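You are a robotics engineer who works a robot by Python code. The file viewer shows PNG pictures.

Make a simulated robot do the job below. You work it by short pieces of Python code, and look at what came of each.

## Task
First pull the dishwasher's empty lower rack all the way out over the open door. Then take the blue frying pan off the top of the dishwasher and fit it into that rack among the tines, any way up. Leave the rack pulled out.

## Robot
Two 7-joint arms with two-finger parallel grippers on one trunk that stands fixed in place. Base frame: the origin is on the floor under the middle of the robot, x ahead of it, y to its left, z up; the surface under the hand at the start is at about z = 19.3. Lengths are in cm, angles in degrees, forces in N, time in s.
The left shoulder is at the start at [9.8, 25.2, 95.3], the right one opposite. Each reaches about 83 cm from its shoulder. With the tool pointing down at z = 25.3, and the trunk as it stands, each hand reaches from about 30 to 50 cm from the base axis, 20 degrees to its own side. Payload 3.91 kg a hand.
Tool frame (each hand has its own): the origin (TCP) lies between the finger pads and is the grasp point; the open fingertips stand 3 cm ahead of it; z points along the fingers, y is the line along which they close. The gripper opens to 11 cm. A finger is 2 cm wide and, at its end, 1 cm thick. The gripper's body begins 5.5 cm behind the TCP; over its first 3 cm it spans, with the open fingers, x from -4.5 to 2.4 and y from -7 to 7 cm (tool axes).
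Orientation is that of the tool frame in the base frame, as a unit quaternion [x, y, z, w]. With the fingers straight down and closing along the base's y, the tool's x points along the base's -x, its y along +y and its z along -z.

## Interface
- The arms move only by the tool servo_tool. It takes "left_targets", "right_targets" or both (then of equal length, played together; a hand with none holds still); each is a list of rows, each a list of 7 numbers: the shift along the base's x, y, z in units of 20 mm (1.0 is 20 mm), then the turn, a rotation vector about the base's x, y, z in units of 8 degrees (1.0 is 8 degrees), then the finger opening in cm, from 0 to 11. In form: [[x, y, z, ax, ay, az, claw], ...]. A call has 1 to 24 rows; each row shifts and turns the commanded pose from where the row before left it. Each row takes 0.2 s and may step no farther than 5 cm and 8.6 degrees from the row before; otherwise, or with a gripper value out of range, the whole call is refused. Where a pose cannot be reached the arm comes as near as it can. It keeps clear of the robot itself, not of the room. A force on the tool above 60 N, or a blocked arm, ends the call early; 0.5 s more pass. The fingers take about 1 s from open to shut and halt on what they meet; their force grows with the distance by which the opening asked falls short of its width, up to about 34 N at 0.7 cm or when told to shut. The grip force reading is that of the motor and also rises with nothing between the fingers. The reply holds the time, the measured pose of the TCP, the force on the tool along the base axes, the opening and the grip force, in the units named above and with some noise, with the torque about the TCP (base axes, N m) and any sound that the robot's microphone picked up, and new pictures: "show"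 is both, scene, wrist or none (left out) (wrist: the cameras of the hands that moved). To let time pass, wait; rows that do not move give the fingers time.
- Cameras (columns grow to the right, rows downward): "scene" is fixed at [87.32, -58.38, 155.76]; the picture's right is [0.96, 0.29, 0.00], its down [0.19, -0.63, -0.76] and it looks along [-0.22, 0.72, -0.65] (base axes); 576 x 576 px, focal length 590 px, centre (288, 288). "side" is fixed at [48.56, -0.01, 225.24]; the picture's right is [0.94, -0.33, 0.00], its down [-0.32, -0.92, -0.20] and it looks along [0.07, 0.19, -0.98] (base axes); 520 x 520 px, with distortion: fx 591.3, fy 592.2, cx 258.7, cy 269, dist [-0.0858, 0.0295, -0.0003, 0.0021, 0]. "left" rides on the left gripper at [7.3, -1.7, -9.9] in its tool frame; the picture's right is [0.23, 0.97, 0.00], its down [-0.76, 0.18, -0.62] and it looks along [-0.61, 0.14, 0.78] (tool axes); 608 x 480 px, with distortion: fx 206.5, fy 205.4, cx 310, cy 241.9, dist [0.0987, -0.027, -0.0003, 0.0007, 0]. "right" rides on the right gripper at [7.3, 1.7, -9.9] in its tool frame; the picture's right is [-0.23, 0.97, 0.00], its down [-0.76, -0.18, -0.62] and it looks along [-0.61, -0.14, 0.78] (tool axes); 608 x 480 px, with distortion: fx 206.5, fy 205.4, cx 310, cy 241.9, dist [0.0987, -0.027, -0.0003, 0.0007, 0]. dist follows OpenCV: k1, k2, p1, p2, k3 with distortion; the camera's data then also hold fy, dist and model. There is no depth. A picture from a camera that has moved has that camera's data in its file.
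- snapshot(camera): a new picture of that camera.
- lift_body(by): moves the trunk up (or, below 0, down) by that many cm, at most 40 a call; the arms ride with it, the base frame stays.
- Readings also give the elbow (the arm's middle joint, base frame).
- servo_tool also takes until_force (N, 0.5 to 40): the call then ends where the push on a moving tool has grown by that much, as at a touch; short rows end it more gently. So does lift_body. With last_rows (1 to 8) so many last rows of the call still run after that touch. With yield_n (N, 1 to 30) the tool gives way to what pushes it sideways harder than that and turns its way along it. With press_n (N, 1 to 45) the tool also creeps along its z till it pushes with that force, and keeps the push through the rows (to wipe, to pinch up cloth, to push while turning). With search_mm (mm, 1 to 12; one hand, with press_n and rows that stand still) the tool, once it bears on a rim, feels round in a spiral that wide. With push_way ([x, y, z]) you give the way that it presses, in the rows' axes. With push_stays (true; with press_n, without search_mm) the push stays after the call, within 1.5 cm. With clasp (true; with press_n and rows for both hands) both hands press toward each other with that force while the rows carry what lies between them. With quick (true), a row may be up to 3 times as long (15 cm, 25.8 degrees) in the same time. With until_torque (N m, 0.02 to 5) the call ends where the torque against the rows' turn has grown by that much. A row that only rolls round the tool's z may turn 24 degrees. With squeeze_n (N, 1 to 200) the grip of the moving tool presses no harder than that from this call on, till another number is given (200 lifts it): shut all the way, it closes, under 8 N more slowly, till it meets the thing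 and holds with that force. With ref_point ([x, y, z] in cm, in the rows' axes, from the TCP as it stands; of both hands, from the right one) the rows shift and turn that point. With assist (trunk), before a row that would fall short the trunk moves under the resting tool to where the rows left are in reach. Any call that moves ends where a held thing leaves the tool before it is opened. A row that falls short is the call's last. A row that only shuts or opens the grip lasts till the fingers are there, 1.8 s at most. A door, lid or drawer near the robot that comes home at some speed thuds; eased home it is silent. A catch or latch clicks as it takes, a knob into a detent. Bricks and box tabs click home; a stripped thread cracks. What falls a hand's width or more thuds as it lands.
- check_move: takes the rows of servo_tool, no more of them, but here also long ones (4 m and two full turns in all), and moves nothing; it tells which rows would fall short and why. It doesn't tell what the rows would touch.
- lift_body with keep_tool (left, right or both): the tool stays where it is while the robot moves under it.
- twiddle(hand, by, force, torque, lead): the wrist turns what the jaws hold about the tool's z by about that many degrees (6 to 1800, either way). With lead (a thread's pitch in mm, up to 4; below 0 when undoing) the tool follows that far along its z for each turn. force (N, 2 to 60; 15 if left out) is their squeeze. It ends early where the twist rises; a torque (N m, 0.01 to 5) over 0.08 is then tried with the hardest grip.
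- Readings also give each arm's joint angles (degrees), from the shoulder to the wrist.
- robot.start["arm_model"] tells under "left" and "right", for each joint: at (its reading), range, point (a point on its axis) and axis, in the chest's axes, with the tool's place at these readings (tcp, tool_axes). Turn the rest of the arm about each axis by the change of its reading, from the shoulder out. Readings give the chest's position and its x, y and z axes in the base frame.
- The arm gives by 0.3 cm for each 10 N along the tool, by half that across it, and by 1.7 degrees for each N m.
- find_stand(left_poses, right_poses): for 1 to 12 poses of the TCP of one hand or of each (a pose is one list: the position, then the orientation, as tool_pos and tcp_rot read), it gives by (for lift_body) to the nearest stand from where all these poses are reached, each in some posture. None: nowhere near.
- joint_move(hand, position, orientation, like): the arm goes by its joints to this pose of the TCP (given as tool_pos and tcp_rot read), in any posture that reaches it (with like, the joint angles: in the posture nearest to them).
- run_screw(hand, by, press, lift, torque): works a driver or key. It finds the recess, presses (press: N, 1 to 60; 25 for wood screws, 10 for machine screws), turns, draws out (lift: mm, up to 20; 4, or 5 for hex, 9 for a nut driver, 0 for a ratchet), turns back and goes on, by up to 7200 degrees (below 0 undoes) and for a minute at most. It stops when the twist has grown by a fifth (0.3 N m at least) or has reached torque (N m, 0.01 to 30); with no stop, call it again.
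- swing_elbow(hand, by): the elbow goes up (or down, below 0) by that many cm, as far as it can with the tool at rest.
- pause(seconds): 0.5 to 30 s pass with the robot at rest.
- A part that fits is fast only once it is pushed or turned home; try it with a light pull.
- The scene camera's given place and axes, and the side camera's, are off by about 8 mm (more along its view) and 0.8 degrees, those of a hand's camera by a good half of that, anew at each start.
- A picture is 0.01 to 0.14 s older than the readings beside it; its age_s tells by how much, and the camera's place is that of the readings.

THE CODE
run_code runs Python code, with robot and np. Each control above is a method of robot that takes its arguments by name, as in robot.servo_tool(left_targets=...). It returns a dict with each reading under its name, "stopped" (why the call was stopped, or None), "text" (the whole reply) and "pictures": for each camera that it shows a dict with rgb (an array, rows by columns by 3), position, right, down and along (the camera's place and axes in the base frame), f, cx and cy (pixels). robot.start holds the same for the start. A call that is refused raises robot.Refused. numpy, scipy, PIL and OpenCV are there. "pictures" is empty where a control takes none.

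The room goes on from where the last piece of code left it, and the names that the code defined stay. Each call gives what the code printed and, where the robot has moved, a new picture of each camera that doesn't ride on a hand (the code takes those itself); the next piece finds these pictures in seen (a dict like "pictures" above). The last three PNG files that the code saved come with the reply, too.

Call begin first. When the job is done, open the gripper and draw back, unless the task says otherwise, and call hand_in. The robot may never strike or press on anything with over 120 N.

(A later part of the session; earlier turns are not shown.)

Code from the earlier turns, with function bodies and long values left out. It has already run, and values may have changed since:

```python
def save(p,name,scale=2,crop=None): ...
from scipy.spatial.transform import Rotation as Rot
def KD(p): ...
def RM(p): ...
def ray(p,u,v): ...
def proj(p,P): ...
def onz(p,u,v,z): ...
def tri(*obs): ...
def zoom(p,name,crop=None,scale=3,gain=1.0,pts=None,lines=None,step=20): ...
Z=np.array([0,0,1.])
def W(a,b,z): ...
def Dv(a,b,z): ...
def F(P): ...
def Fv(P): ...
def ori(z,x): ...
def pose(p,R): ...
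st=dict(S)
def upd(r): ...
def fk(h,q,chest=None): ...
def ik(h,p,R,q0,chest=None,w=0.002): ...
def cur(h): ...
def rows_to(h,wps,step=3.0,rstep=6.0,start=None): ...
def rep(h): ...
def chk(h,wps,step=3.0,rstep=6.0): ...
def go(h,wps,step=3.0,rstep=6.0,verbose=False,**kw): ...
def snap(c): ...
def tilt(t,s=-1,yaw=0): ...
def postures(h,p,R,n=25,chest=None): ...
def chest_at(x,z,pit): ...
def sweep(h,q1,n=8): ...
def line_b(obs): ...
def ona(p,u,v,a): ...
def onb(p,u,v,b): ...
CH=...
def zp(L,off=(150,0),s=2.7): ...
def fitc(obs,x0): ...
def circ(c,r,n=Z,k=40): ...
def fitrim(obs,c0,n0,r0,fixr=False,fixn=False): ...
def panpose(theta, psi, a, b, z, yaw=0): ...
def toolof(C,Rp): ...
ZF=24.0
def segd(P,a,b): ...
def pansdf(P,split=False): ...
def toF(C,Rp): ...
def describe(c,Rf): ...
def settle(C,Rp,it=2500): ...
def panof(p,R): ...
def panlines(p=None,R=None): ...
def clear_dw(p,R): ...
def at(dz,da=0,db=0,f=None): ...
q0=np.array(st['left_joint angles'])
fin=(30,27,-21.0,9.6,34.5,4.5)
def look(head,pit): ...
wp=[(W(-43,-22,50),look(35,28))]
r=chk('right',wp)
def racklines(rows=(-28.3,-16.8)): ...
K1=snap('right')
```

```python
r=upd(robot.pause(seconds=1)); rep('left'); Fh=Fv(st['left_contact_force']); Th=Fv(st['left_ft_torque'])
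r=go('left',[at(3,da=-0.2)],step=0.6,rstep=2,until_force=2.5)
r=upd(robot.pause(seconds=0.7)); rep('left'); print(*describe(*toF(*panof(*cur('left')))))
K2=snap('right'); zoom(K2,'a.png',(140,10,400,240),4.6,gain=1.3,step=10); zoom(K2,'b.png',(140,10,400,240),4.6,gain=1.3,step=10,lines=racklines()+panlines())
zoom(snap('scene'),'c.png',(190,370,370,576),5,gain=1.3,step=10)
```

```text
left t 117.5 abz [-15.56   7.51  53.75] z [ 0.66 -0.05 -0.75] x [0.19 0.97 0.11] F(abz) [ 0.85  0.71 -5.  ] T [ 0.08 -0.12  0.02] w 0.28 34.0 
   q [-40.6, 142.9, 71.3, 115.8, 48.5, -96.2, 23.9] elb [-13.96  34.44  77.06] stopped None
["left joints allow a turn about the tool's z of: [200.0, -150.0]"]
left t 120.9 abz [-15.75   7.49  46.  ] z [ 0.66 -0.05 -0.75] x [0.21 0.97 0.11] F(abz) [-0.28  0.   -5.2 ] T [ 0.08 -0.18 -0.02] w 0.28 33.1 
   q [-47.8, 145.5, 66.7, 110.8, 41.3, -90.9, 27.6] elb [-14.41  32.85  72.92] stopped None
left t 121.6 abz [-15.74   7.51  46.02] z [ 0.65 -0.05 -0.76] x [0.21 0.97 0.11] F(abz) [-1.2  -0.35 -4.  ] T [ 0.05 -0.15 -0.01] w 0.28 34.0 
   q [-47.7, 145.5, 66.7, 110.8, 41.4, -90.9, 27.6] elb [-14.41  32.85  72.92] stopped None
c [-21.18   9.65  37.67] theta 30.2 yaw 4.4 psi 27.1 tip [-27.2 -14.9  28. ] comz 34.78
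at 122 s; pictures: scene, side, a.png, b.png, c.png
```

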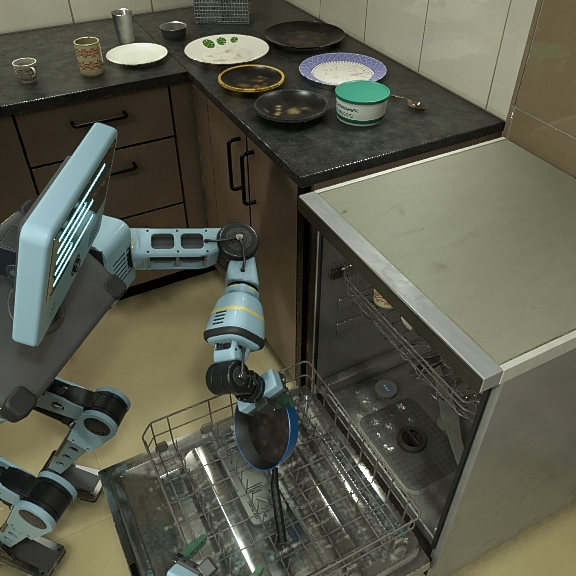

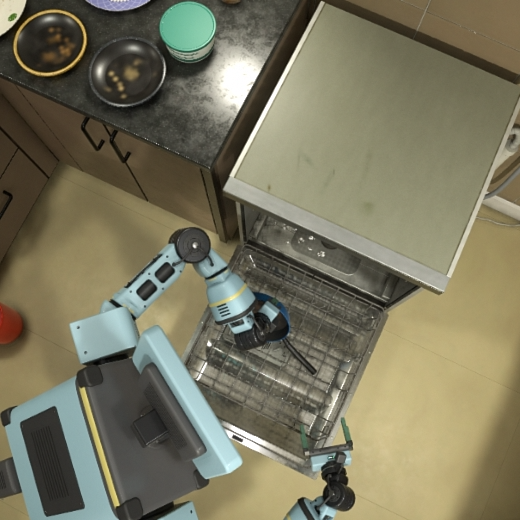

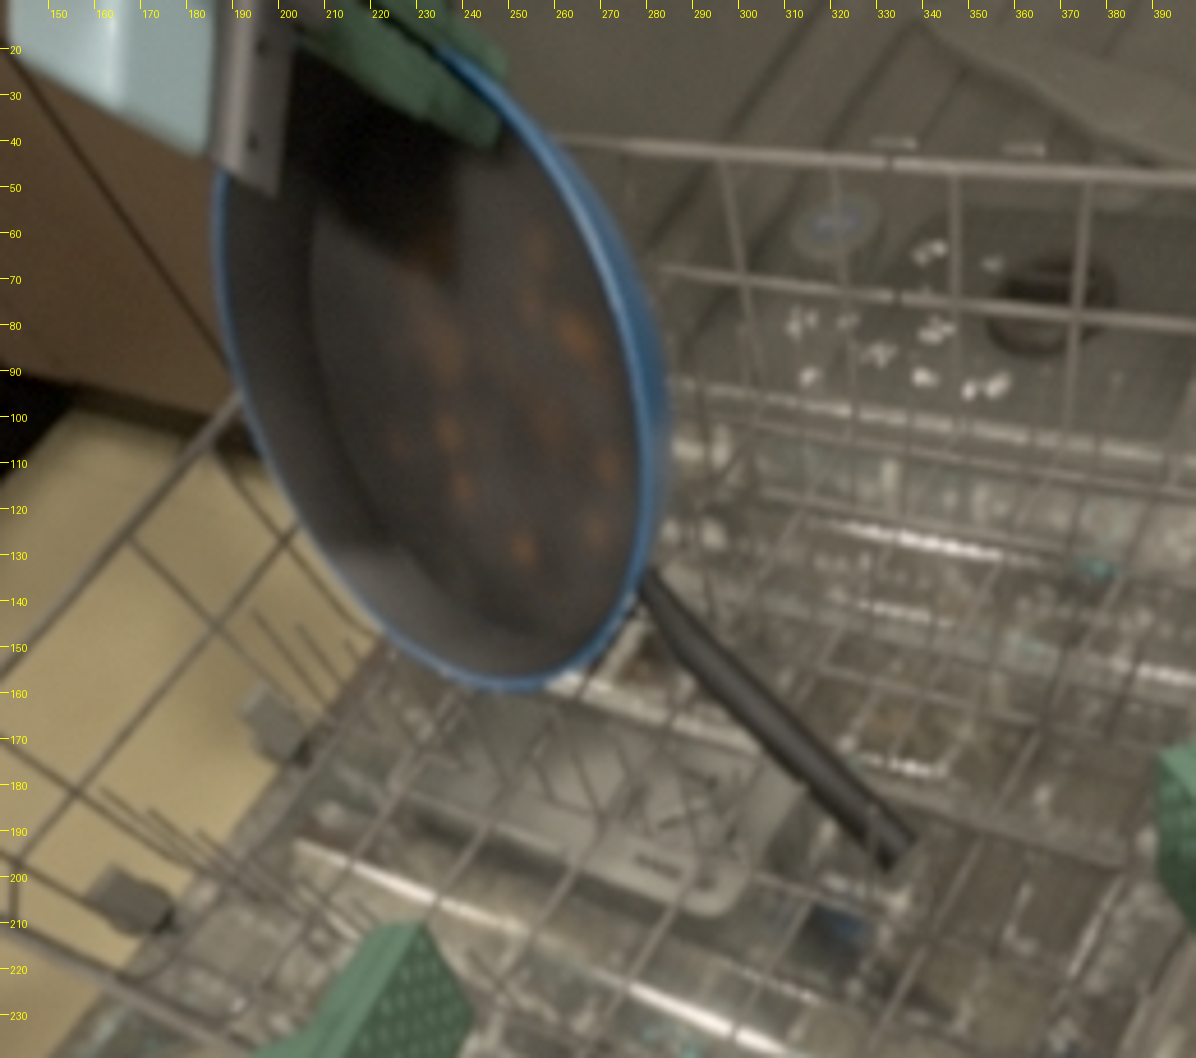

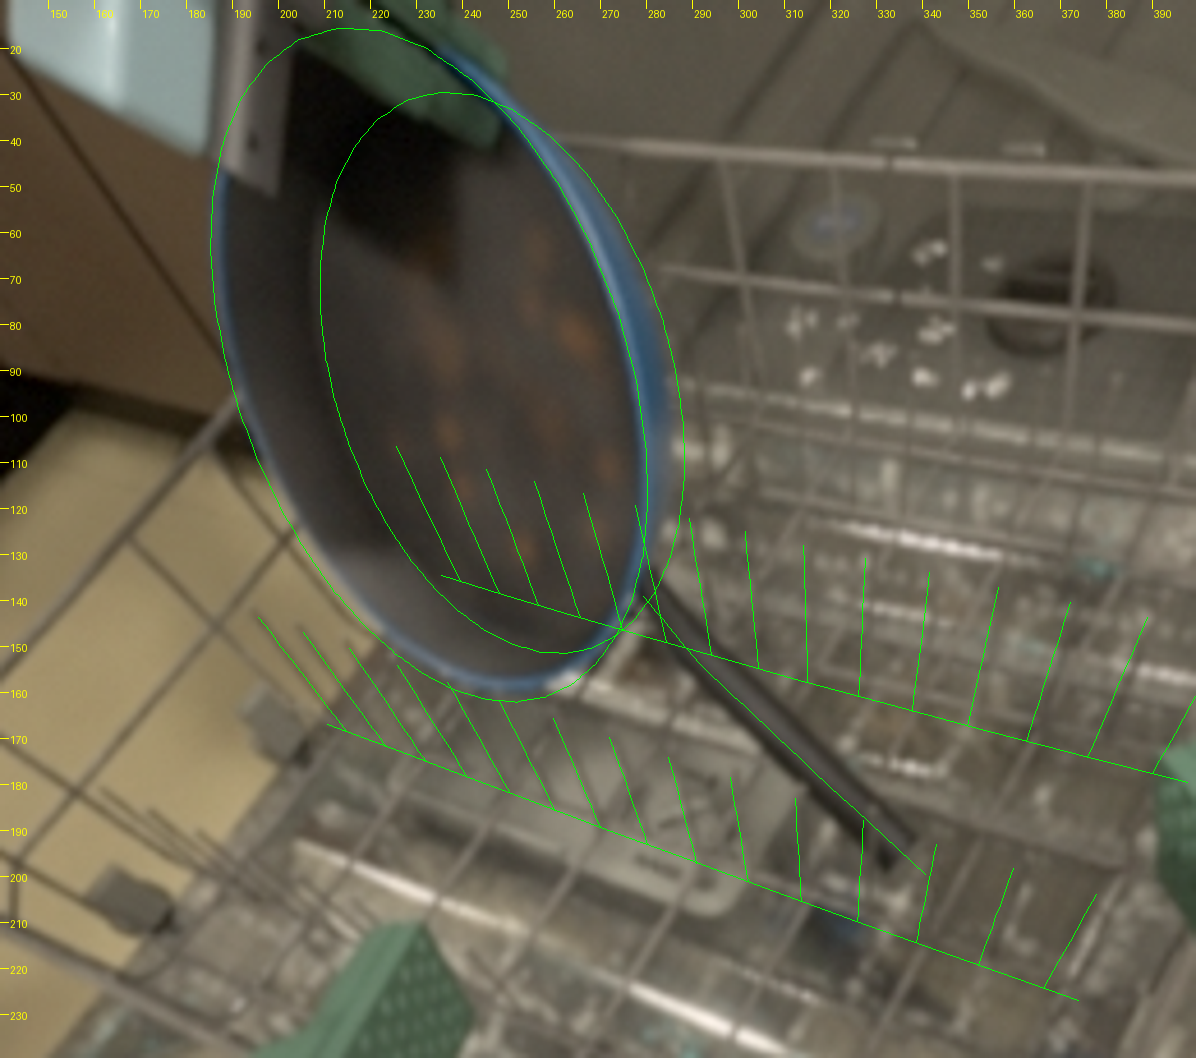

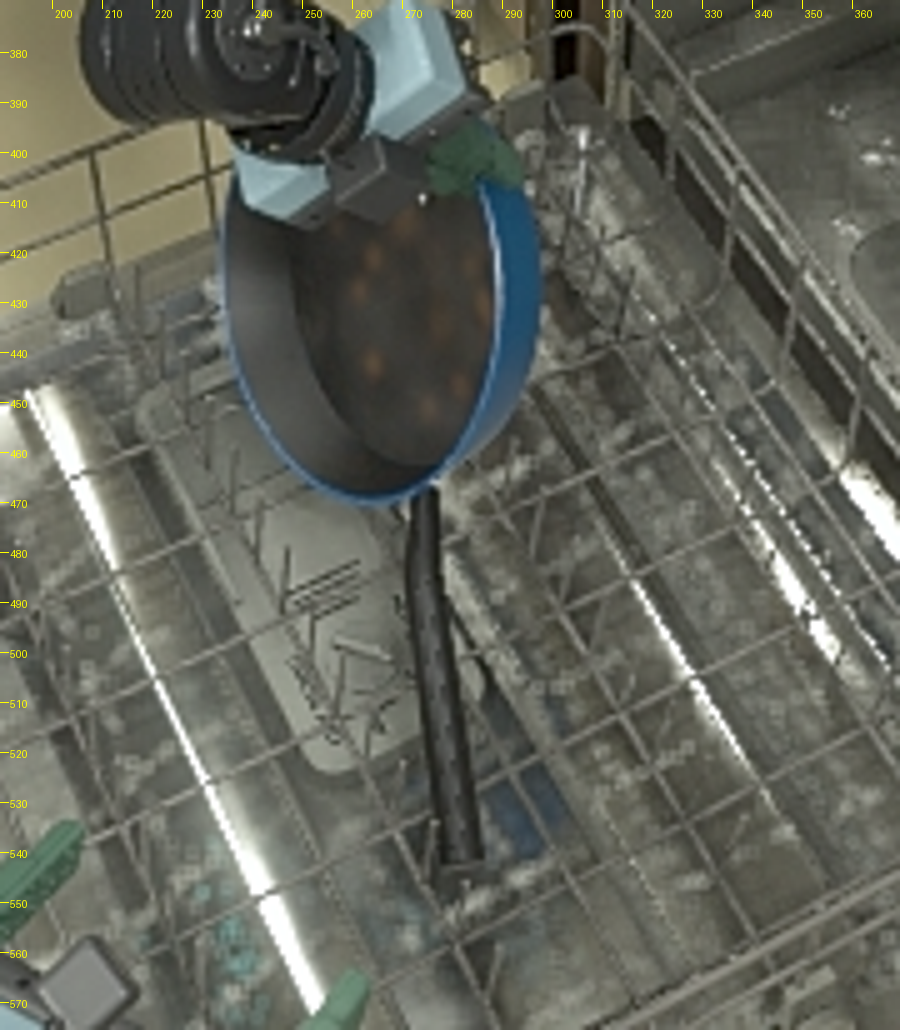

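```python
fin=(30,27,-20.9,8.3,34.5,4.5)
r=go('left',[at(2.5)],step=0.4,rstep=2,until_force=2.5)
chk('left',[at(-1.5)],step=1)
r=go('left',[at(-1.5)],step=0.2,rstep=2,until_force=2.0)
r=upd(robot.pause(seconds=1.0)); rep('left'); print(*describe(*toF(*panof(*cur('left')))))
K3=snap('right'); zoom(K3,'a.png',(170,30,380,240),5.5,gain=1.3,step=10)
zoom(snap('scene'),'c.png',(190,370,370,576),5,gain=1.3,step=10)
```

```text
["left joints allow a turn about the tool's z of: [190.0, -150.0]"]
left t 122.9 abz [-15.42   6.2   45.45] z [ 0.65 -0.05 -0.76] x [0.21 0.97 0.11] F(abz) [ 0.57 -0.14 -4.9 ] T [ 0.05 -0.18 -0.01] w 0.28 34.1 
   q [-51.4, 146.6, 70.3, 107.2, 39.6, -91.3, 24.8] elb [-14.81  32.61  71.37] stopped None
every row is in reach
clock: 126.1
left_tool_pos: [62.16, 22.01, 43.27]
left_tcp_rot: [0.463, 0.814, 0.329, 0.122]
left_contact_force: [-0.7, -0.6, -3.6]
left_ft_torque: [0.14, -0.08, -0.03]
left_width: 0.28
left_finger_force: 34.1
left_joint angles: [-57.1, 146.4, 74.0, 105.1, 35.2, -91.4, 23.0]
left_elbow: [43.07, 41.34, 68.7]
right_tool_pos: [62.65, -17.35, 50.1]
right_tcp_rot: [0.658, 0.552, 0.392, -0.33]
right_contact_force: [-0.3, -0.2, 0.1]
right_ft_torque: [-0.02, 0.01, 0.01]
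right_width: 10.97
right_finger_force: 0.0
right_joint angles: [77.3, 36.6, -27.4, 91.6, -82.8, 68.6, -61.1]
right_elbow: [31.18, -44.07, 54.22]
left joints allow a turn about the tool's z of: [190.0, -150.0]
trunk travel left (down, up): [-3.8, 47.6]
chest position: [13.76, 0.01, 78.3]
chest axes: [[0.6764, -0.0001, -0.7365], [0.0, 1.0, -0.0001], [0.7365, 0.0001, 0.6764]]
stopped in row 13 (left hand): the force on the tool changed by as much as was asked; the commanded pose now lies on the row's line, as far along as the tool got
left t 126.1 abz [-15.44   6.12  43.27] z [ 0.65 -0.06 -0.75] x [0.21 0.97 0.11] F(abz) [-0.92  0.07 -3.6 ] T [ 0.04 -0.16 -0.03] w 0.28 34.1 
   q [-57.1, 146.4, 74.0, 105.1, 35.2, -91.4, 23.0] elb [-15.27  33.28  68.7 ] stopped stopped in row 13 (left hand): the force on the tool changed by as much as was asked; the commanded pose now lies on the row's line, as far along as the tool got
left t 127.1 abz [-15.48   6.13  43.27] z [ 0.66 -0.05 -0.75] x [0.21 0.97 0.11] F(abz) [-1.77  0.92 -4.1 ] T [ 0.01 -0.08 -0.05] w 0.28 34.3 
   q [-57.1, 146.5, 73.9, 105.1, 35.2, -91.7, 23.3] elb [-15.37  33.02  68.75] stopped None
c [-20.89   8.24  34.9 ] theta 30.0 yaw 4.3 psi 26.9 tip [-26.9 -16.4  25.3] comz 32.02
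at 127 s; pictures: scene, side, a.png, c.png
```

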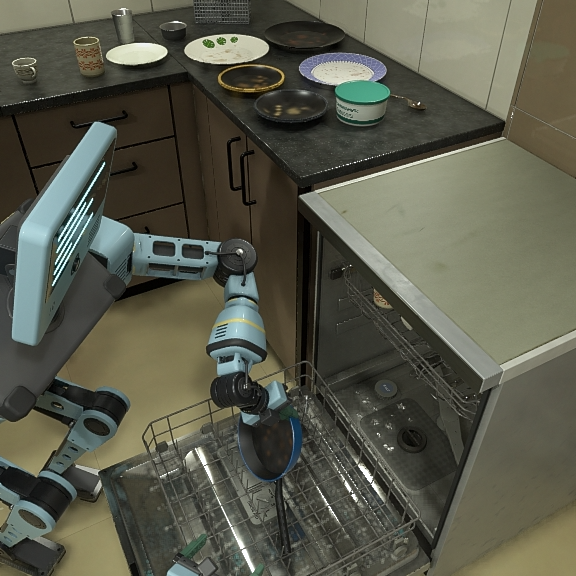

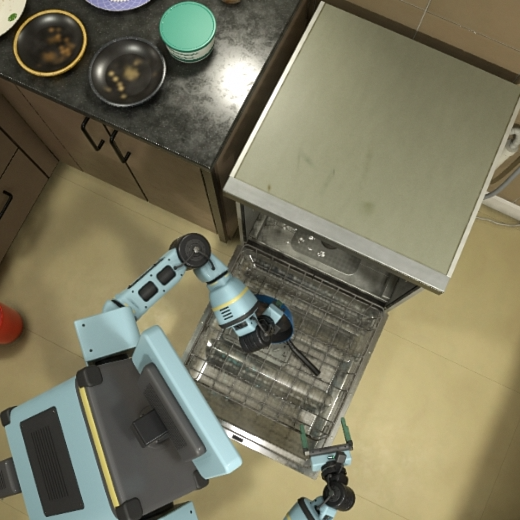

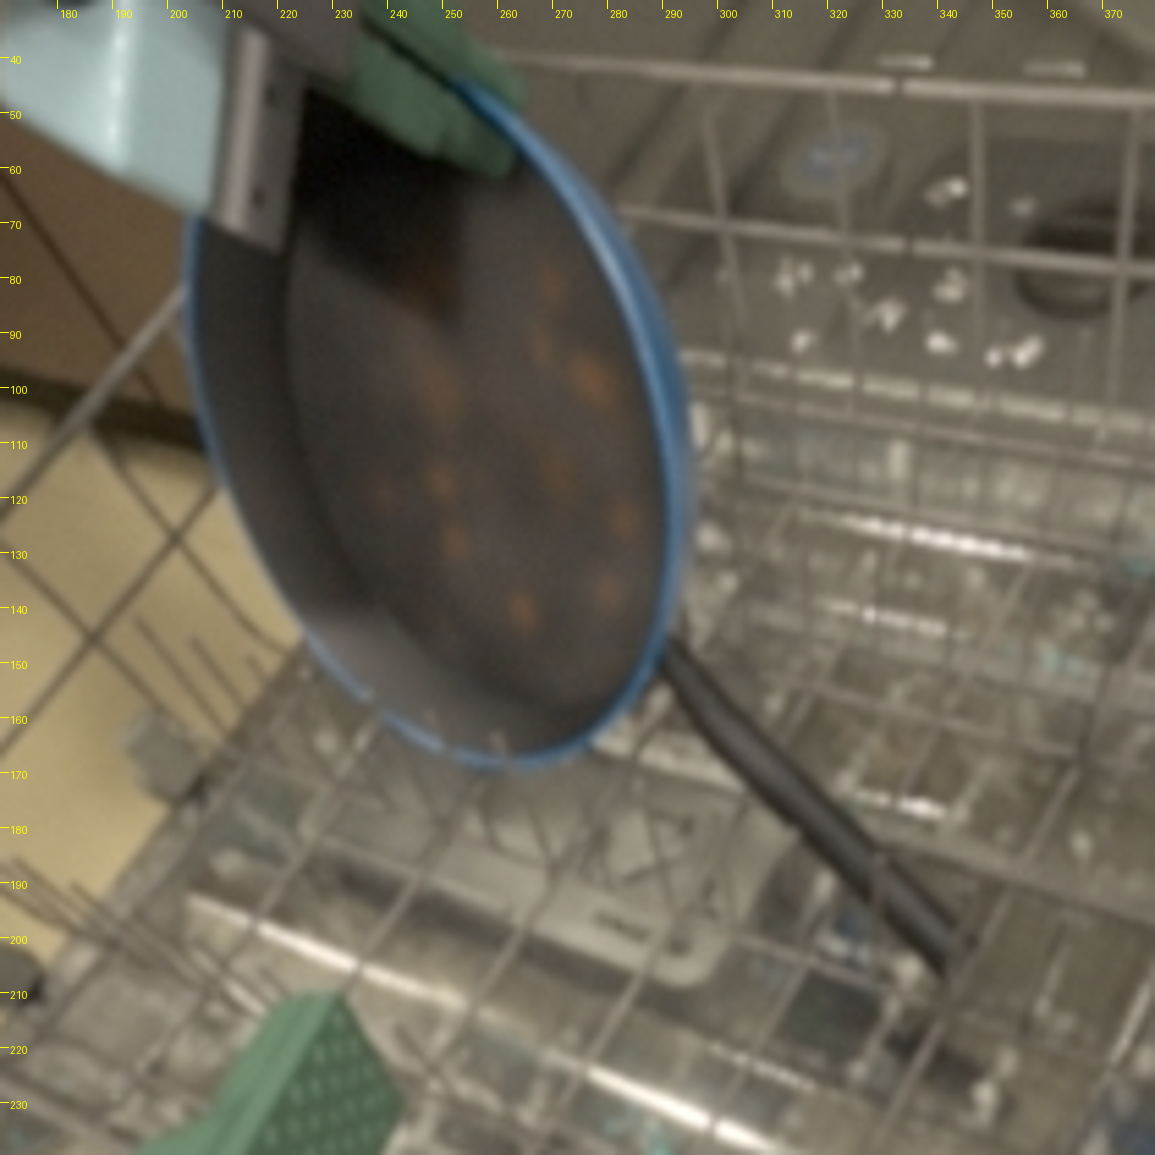

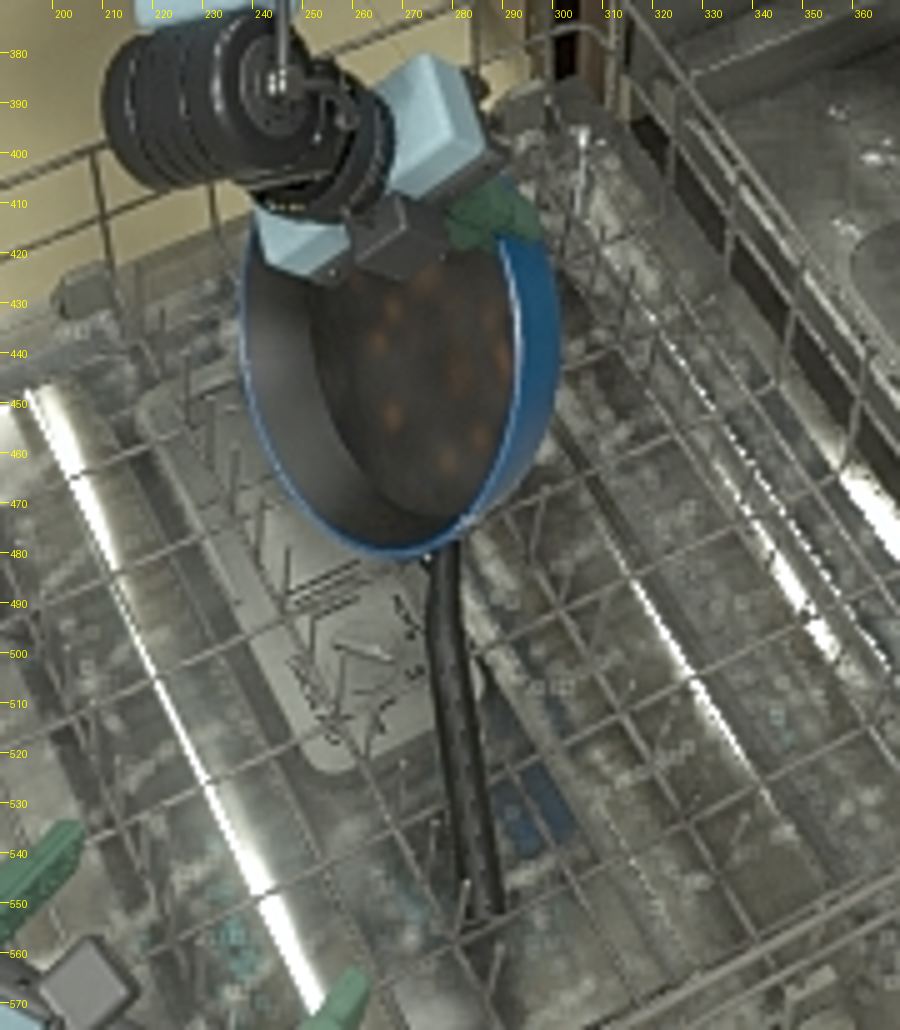

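```python
def hold(t=1.0):
    r=upd(robot.pause(seconds=t)); f=Fv(st['left_contact_force'])-np.array([0,0,-4.45]); T=Fv(st['left_ft_torque'])-np.array([0.075,-0.17,0])
    print('extra F',f,'extra T',T,'w',st['left_width']); print(*describe(*toF(*panof(*cur('left')))))
p,R_=cur('left')
r=go('left',[(p+Dv(-0.2,0,0),None)],step=0.1); hold()
p,R_=cur('left')
rows=rows_to('left',[(p+Dv(-0.8,0,-1.4),None)],step=0.15)
r=upd(robot.servo_tool(left_targets=rows,until_force=2.5)); print(r['stopped']); rep('left'); hold()
K3=snap('right'); zoom(K3,'a.png',(170,30,380,240),5.5,gain=1.3,step=10)
```

```text
["left joints allow a turn about the tool's z of: [190.0, -150.0]"]
left t 127.7 abz [-15.66   6.13  43.18] z [ 0.66 -0.05 -0.75] x [0.2  0.97 0.11] F(abz) [ 0.14  0.42 -4.3 ] T [ 0.08 -0.16 -0.05] w 0.28 34.0 
   q [-58.1, 146.5, 75.2, 105.5, 34.5, -92.8, 22.8] elb [-15.34  33.21  68.17] stopped None
extra F [-0.42  0.85  1.35] extra T [ 0.    0.05 -0.05] w 0.28
c [-21.01   8.25  34.83] theta 29.8 yaw 4.4 psi 27.0 tip [-27.  -16.3  25.2] comz 31.95
stopped in row 2 (left hand): the force on the tool changed by as much as was asked; the commanded pose now lies on the row's line, as far along as the tool got
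left t 129.7 abz [-15.82   6.31  43.08] z [ 0.66 -0.05 -0.75] x [0.2  0.97 0.11] F(abz) [-0.49  0.35 -4.3 ] T [ 0.07 -0.13 -0.02] w 0.28 34.0 
   q [-58.0, 146.5, 75.1, 105.4, 34.5, -92.7, 22.8] elb [-15.39  33.24  68.14] stopped stopped in row 2 (left hand): the force on the tool changed by as much as was asked; the commanded pose now lies on the row's line, as far along as the tool got
extra F [-0.35  0.21  0.25] extra T [-0.01  0.01 -0.01] w 0.28
c [-21.23   8.43  34.7 ] theta 30.0 yaw 4.5 psi 27.0 tip [-27.2 -16.2  25.1] comz 31.83
at 131 s; pictures: scene, side, a.png
```

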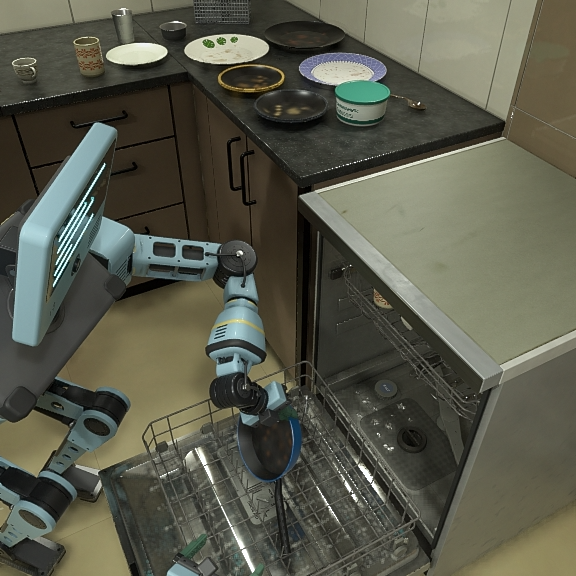

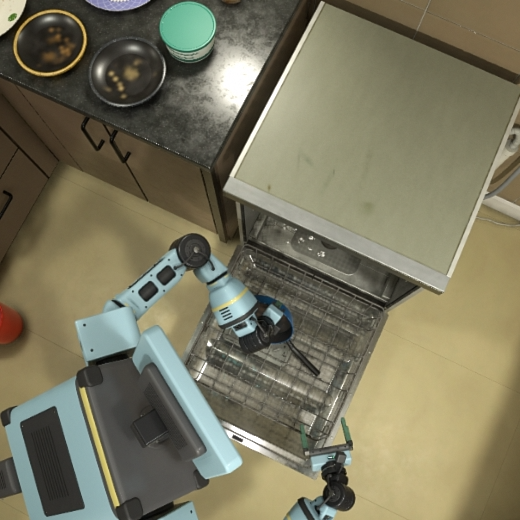

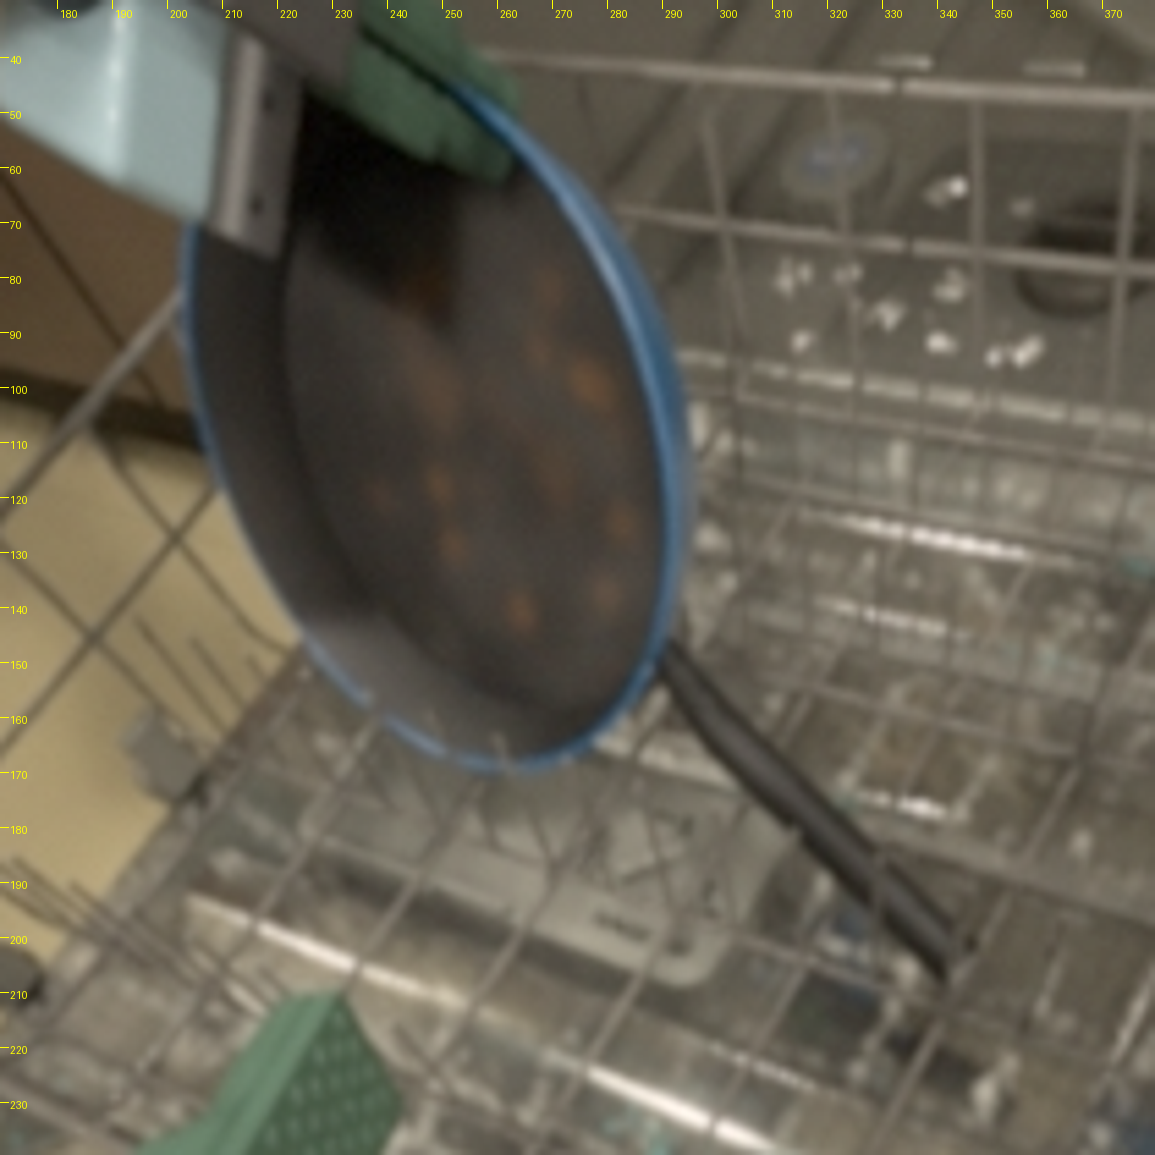

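```python
d=Dv(-0.1,0,-0.175)
print(robot.check_move(left_targets=[list(d/2)+[0,0,0,0]]*8)['text'])
for i in range(7):
    r=upd(robot.servo_tool(left_targets=[list(d/2)+[0,0,0,0]]+[[0]*7]*5))
    f=Fv(st['left_contact_force'])-np.array([0,0,-4.45]); T=Fv(st['left_ft_torque'])-np.array([0.075,-0.17,0])
    print(i,F(st['left_tool_pos']),'extra F',f,'T',T,r['stopped'])
    if np.linalg.norm(f)>3 or r['stopped']: break
hold(); rep('left')
K3=snap('right'); zoom(K3,'a.png',(170,30,380,240),5.5,gain=1.3,step=10)
```

```text
every row is in reach
0 [-15.7    6.22  42.96] extra F [0.78 3.04 3.25] T [-0.1   0.05 -0.02] None
extra F [0.92 2.76 3.15] extra T [-0.08  0.06  0.  ] w 0.28
c [-21.11   8.31  34.56] theta 29.9 yaw 4.5 psi 26.8 tip [-27.  -16.3  25. ] comz 31.70
left t 132.9 abz [-15.7    6.23  42.95] z [ 0.66 -0.05 -0.75] x [0.2  0.97 0.11] F(abz) [ 0.92  2.76 -1.3 ] T [-0.01 -0.11  0.  ] w 0.28 33.9 
   q [-58.0, 146.5, 75.0, 105.5, 34.4, -92.8, 23.1] elb [-15.34  33.2   68.23] stopped None
at 133 s; pictures: scene, side, a.png
```

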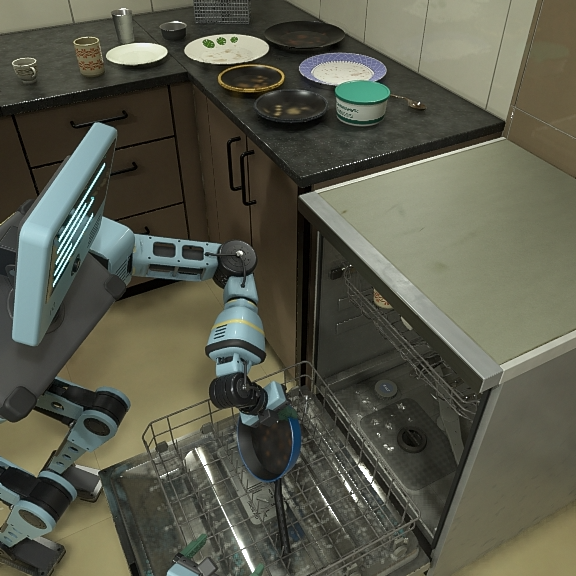

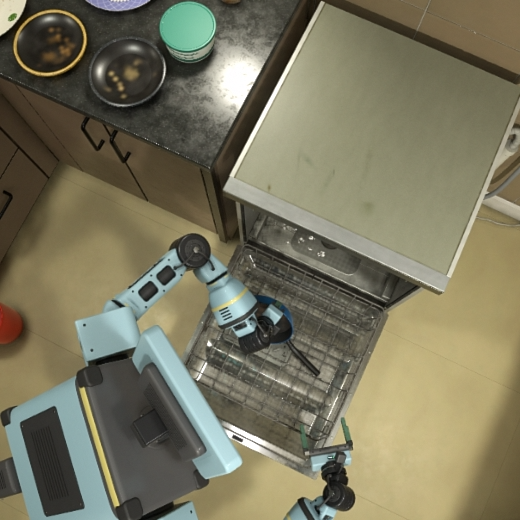

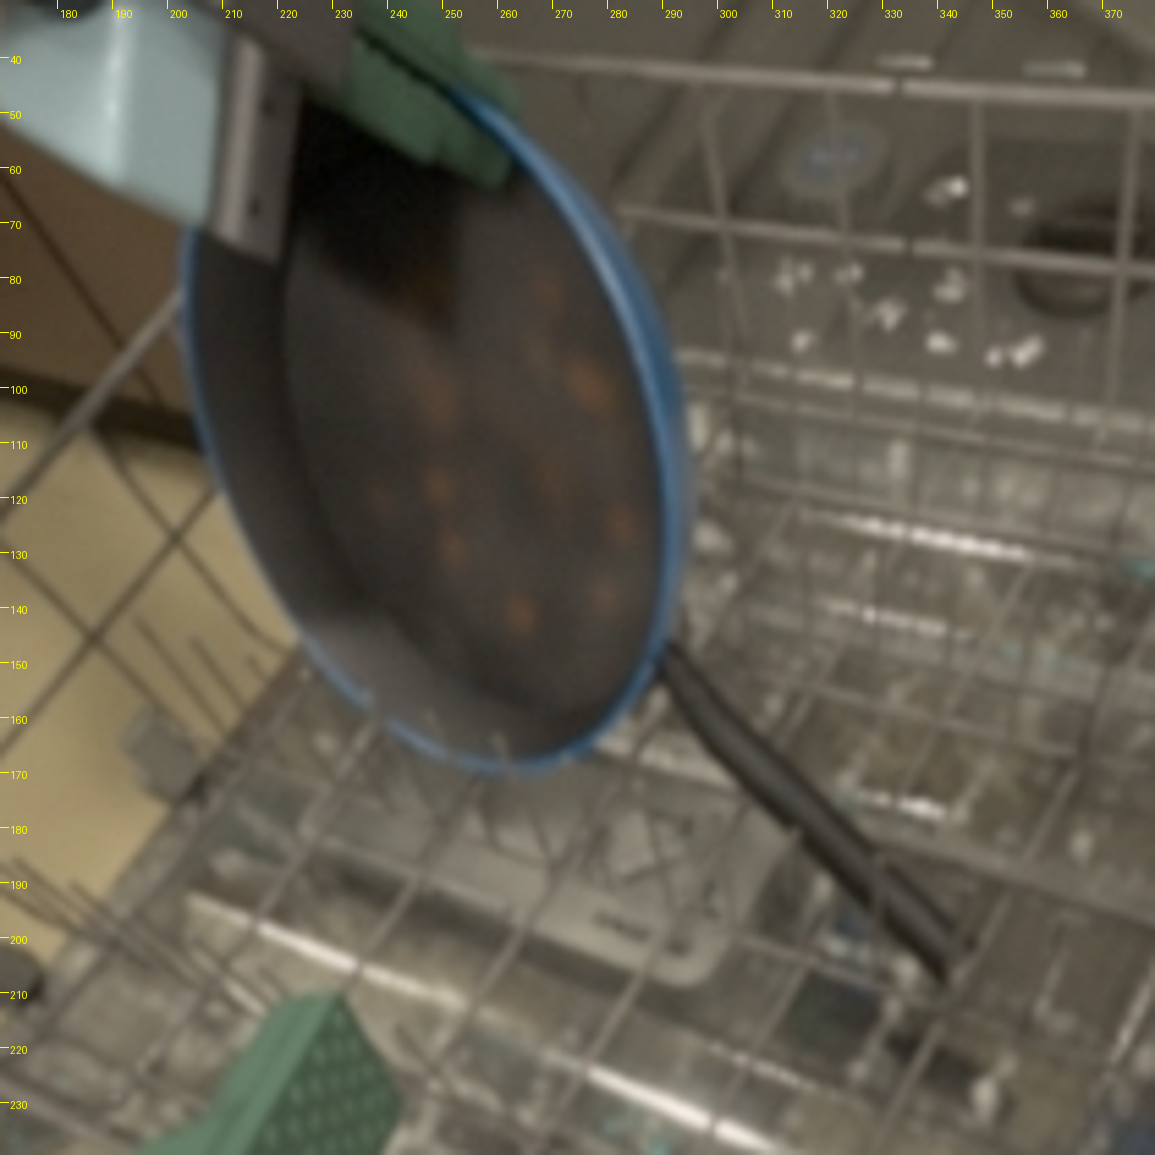

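```python
fin=(30,26.5,-21.15,6.6,34.5,4.5)
p,R_=cur('left')
go('left',[(p+Dv(0.1,0.2,1.2),None)],step=0.3)
r=upd(robot.lift_body(by=-2.5,keep_tool='left')); print(r['stopped'],st['trunk travel left (down, up)'])
r=go('left',[at(1.2,da=0.1)],step=0.3,rstep=1,until_force=4); hold()
chk('left',[at(-1.2,da=-0.5)],step=0.5)
r=go('left',[at(0.4,da=0.05)],step=0.2,rstep=1,until_force=4); hold()
K3=snap('right'); zoom(K3,'a.png',(170,30,380,240),5.5,gain=1.3,step=10)
```

```text
["left joints allow a turn about the tool's z of: [190.0, -150.0]"]
left t 134.3 abz [-15.67   6.34  44.24] z [ 0.66 -0.05 -0.75] x [0.2  0.97 0.11] F(abz) [-0.64 -0.07 -4.9 ] T [ 0.09 -0.16  0.02] w 0.28 34.3 
   q [-54.5, 146.4, 72.5, 106.8, 37.0, -92.5, 24.3] elb [-15.08  32.93  69.83] stopped None
None [-1.2, 50.3]
["left joints allow a turn about the tool's z of: [190.0, -150.0]"]
left t 137.3 abz [-15.64   4.51  44.08] z [ 0.66 -0.06 -0.75] x [0.2  0.97 0.1 ] F(abz) [-0.28  0.85 -4.6 ] T [ 0.09 -0.21  0.04] w 0.28 34.4 
   q [-63.4, 146.6, 87.1, 105.8, 31.4, -99.0, 15.6] elb [-16.02  33.04  63.96] stopped None
extra F [-0.85  0.28  0.15] extra T [0.03 0.01 0.01] w 0.28
c [-21.05   6.54  35.7 ] theta 30.0 yaw 4.4 psi 26.5 tip [-26.9 -18.1  26.3] comz 32.85
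left hand would fall short: row 2, 4 (row 2: joint 1, 2 at its end (1 is at the shoulder); short by 0.5 cm and 0.0 degrees; another posture of the arm reaches the last pose; with assist the robot looks for a place from which the rows are in reach)
["left joints allow a turn about the tool's z of: [0.0, 0.0]"]
left t 139.8 abz [-15.51   4.53  43.18] z [ 0.66 -0.06 -0.75] x [0.2  0.97 0.1 ] F(abz) [ 0.35  0.49 -4.5 ] T [ 0.08 -0.2  -0.01] w 0.28 34.1 
   q [-66.2, 146.7, 89.1, 105.2, 29.1, -99.1, 14.4] elb [-16.16  33.64  63.13] stopped None
extra F [ 0.78 -0.35  0.45] extra T [-0.05 -0.01  0.01] w 0.28
c [-20.94   6.56  34.81] theta 30.0 yaw 4.4 psi 26.5 tip [-26.8 -18.1  25.4] comz 31.96
at 141 s; pictures: scene, side, a.png
```

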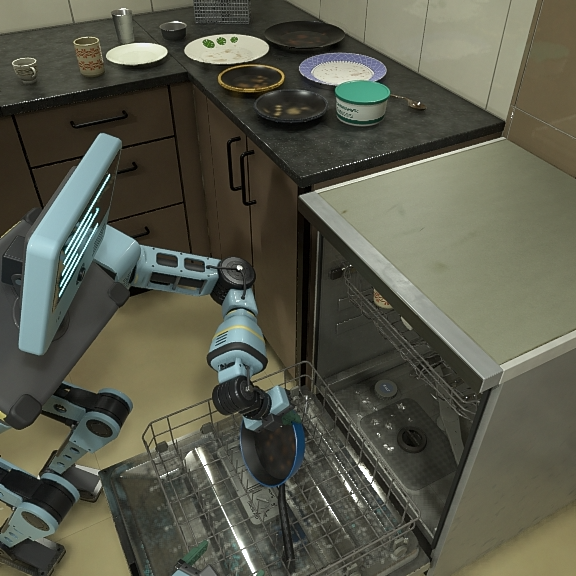

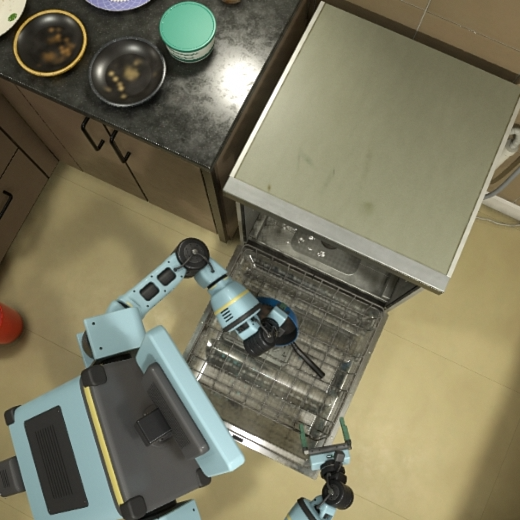

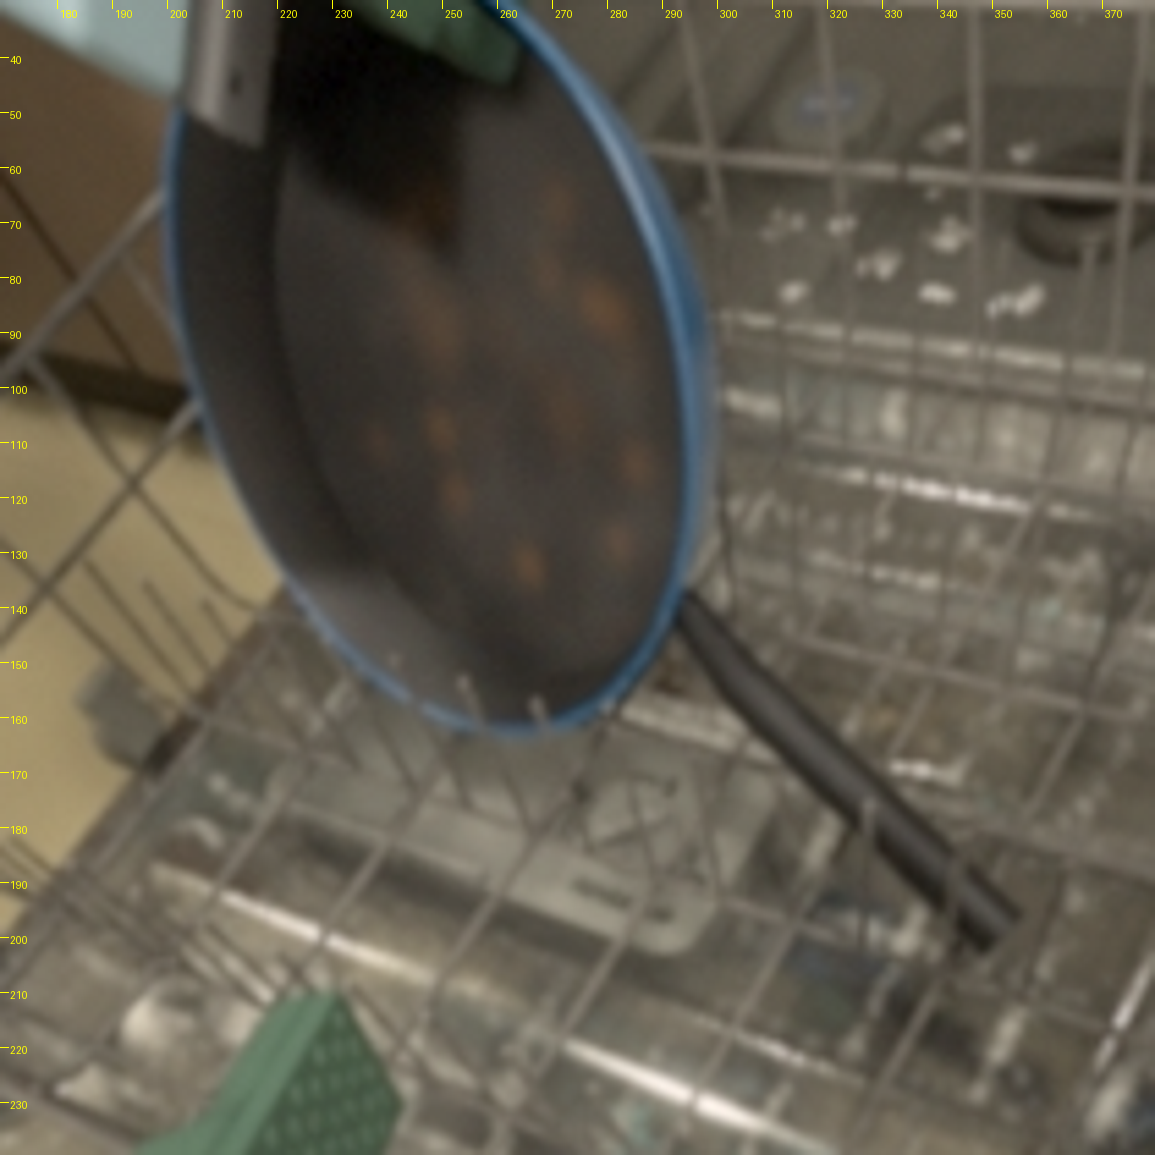

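```python
r=upd(robot.lift_body(by=-1.1,keep_tool='left')); print(r['stopped'],st['trunk travel left (down, up)'],st['chest position']); rep('left'); hold()
q0=np.array(st['left_joint angles'])
for f in [(30,26.5,-21.3,6.6,34.2,4.5),(30,26.5,-21.3,7.0,34.2,4.5),(32,26.5,-21.5,7.0,34.1,5.5),(32,25.5,-21.5,7.0,34.1,5.5),(33,26,-21.7,7.0,34.0,6.5)]:
    q,e=ik('left',*at(0,f=f),q0,None,w=0.0005); print(f,np.round(q),round(e,2),F(at(0,f=f)[0])); chk('left',[at(0,f=f)],step=0.3,rstep=1)
```

```text
None [-0.1, 51.4] [14.19, 0.07, 75.7]
left t 141.5 abz [-15.54   4.5   43.17] z [ 0.66 -0.05 -0.75] x [0.2  0.97 0.11] F(abz) [ 0.28 -0.14 -4.4 ] T [ 0.1  -0.18 -0.01] w 0.28 33.8 
   q [-66.3, 146.4, 90.1, 106.1, 29.4, -100.2, 13.8] elb [-15.87  33.31  62.28] stopped None
extra F [ 0.64 -0.21 -0.45] extra T [-0.02  0.    0.  ] w 0.28
c [-20.92   6.59  34.8 ] theta 29.9 yaw 4.3 psi 26.6 tip [-26.8 -18.1  25.3] comz 31.95
(30, 26.5, -21.3, 6.6, 34.2, 4.5) [ -66.  147.   89.  105.   30. -100.   15.] 0.0 [-15.88   4.57  42.59]
every row is in reach
(30, 26.5, -21.3, 7.0, 34.2, 4.5) [ -66.  146.   88.  106.   30. -100.   15.] 0.0 [-15.88   4.97  42.59]
every row is in reach
(32, 26.5, -21.5, 7.0, 34.1, 5.5) [-66. 146.  89. 106.  32. -99.  16.] 0.0 [-15.76   5.1   42.3 ]
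every row is in reach
(32, 25.5, -21.5, 7.0, 34.1, 5.5) [-66. 146.  89. 106.  31. -98.  17.] 0.0 [-15.75   5.27  42.34]
every row is in reach
(33, 26, -21.7, 7.0, 34.0, 6.5) [-66. 146.  89. 106.  32. -98.  17.] 0.0 [-15.78   5.3   42.12]
every row is in reach
at 143 s; pictures: scene, side
```

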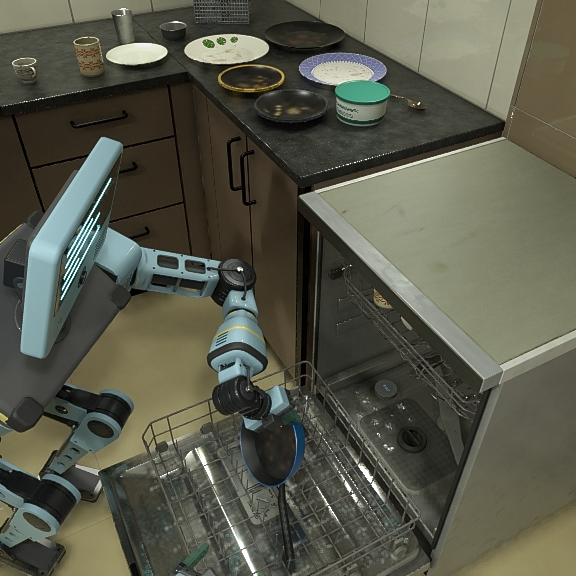

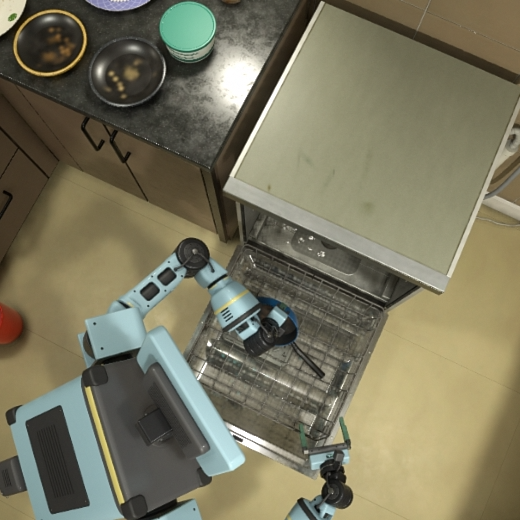

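```python
def nudge(d,rv=np.zeros(3)):
    r=upd(robot.servo_tool(left_targets=[[float(v) for v in list(np.array(d)/2)+list(np.array(rv)/8)+[0]]]+[[0]*7]*5))
    f=Fv(st['left_contact_force'])-np.array([0,0,-4.45]); T=Fv(st['left_ft_torque'])-np.array([0.08,-0.18,0])
    print(F(st['left_tool_pos']),'extra F',f,'T',T,r['stopped'],st['left_joint angles'][:2]); return f,T
for i in range(6):
    f,T=nudge(Dv(-0.06,0.04,-0.15))
    if np.linalg.norm(f)>2 or np.linalg.norm(T)>0.2: break
hold()
```

```text
[-15.72   4.63  43.  ] extra F [0.07 0.07 1.05] T [-0.04  0.    0.01] None [-65.2, 146.5]
[-15.73   4.68  43.04] extra F [ 0.14 -0.28  0.25] T [-0.02  0.03  0.01] None [-65.3, 146.5]
[-15.82   4.77  42.81] extra F [ 0.    0.42 -0.75] T [-0.    0.    0.02] None [-65.4, 146.5]
[-15.88   4.7   42.72] extra F [-0.42  0.71  0.95] T [0.   0.14 0.02] None [-65.5, 146.4]
[-16.04   4.79  42.46] extra F [-0.35  0.07  2.35] T [0.09 0.21 0.1 ] None [-65.6, 146.6]
extra F [-0.07 -0.07  2.15] extra T [0.03 0.25 0.05] w 0.28
c [-21.52   6.81  34.09] theta 30.4 yaw 4.5 psi 26.4 tip [-27.4 -17.9  24.7] comz 31.24
at 150 s; pictures: scene, side
```

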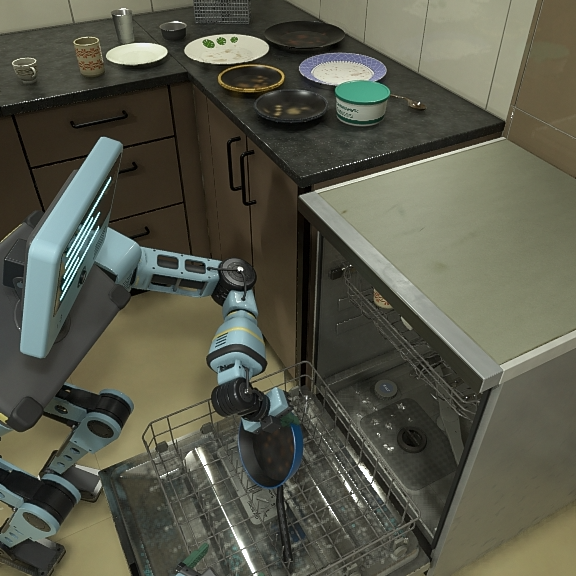

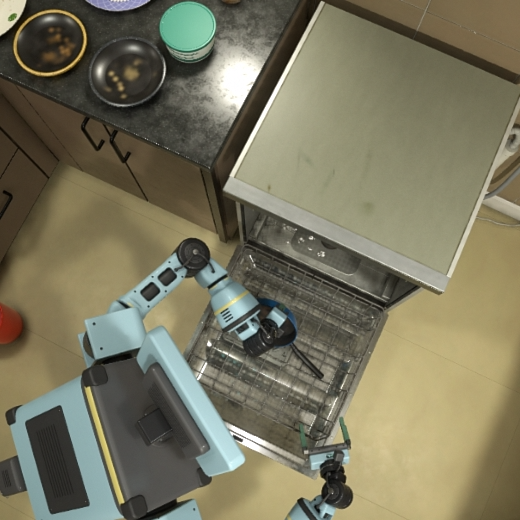

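```python
for i in range(3):
    p,R_=cur('left'); C,Rp=panof(p,R_); n=Rp.as_matrix()[:,2]
    sgn=-np.sign(np.cross(n,Rp.as_matrix()[:,0])[2]); rv=n*sgn*0.8
    d=Rot.from_rotvec(np.radians(rv)).apply(p-C)-(p-C)
    f,T=nudge(d,rv)
    if T[0]<-0.12: break
hold()
K3=snap('right'); zoom(K3,'a.png',(170,20,380,230),5.5,gain=1.3,step=10)
H8=snap('left'); zoom(H8,'b.png',(0,0,460,330),2.6,gain=1.3,step=20)
```

```text
[-15.93   4.86  42.66] extra F [-1.06 -1.06  0.55] T [-0.09  0.27  0.06] None [-66.4, 146.3]
[-15.93   4.94  42.51] extra F [-1.2  -0.78  1.55] T [-0.2   0.2   0.05] None [-66.3, 146.3]
extra F [ 0.42 -0.28  2.55] extra T [-0.22  0.23  0.06] w 0.28
c [-21.41   6.97  34.15] theta 30.3 yaw 4.7 psi 26.6 tip [-27.2 -17.7  24.7] comz 31.29
at 154 s; pictures: scene, side, a.png, b.png
```

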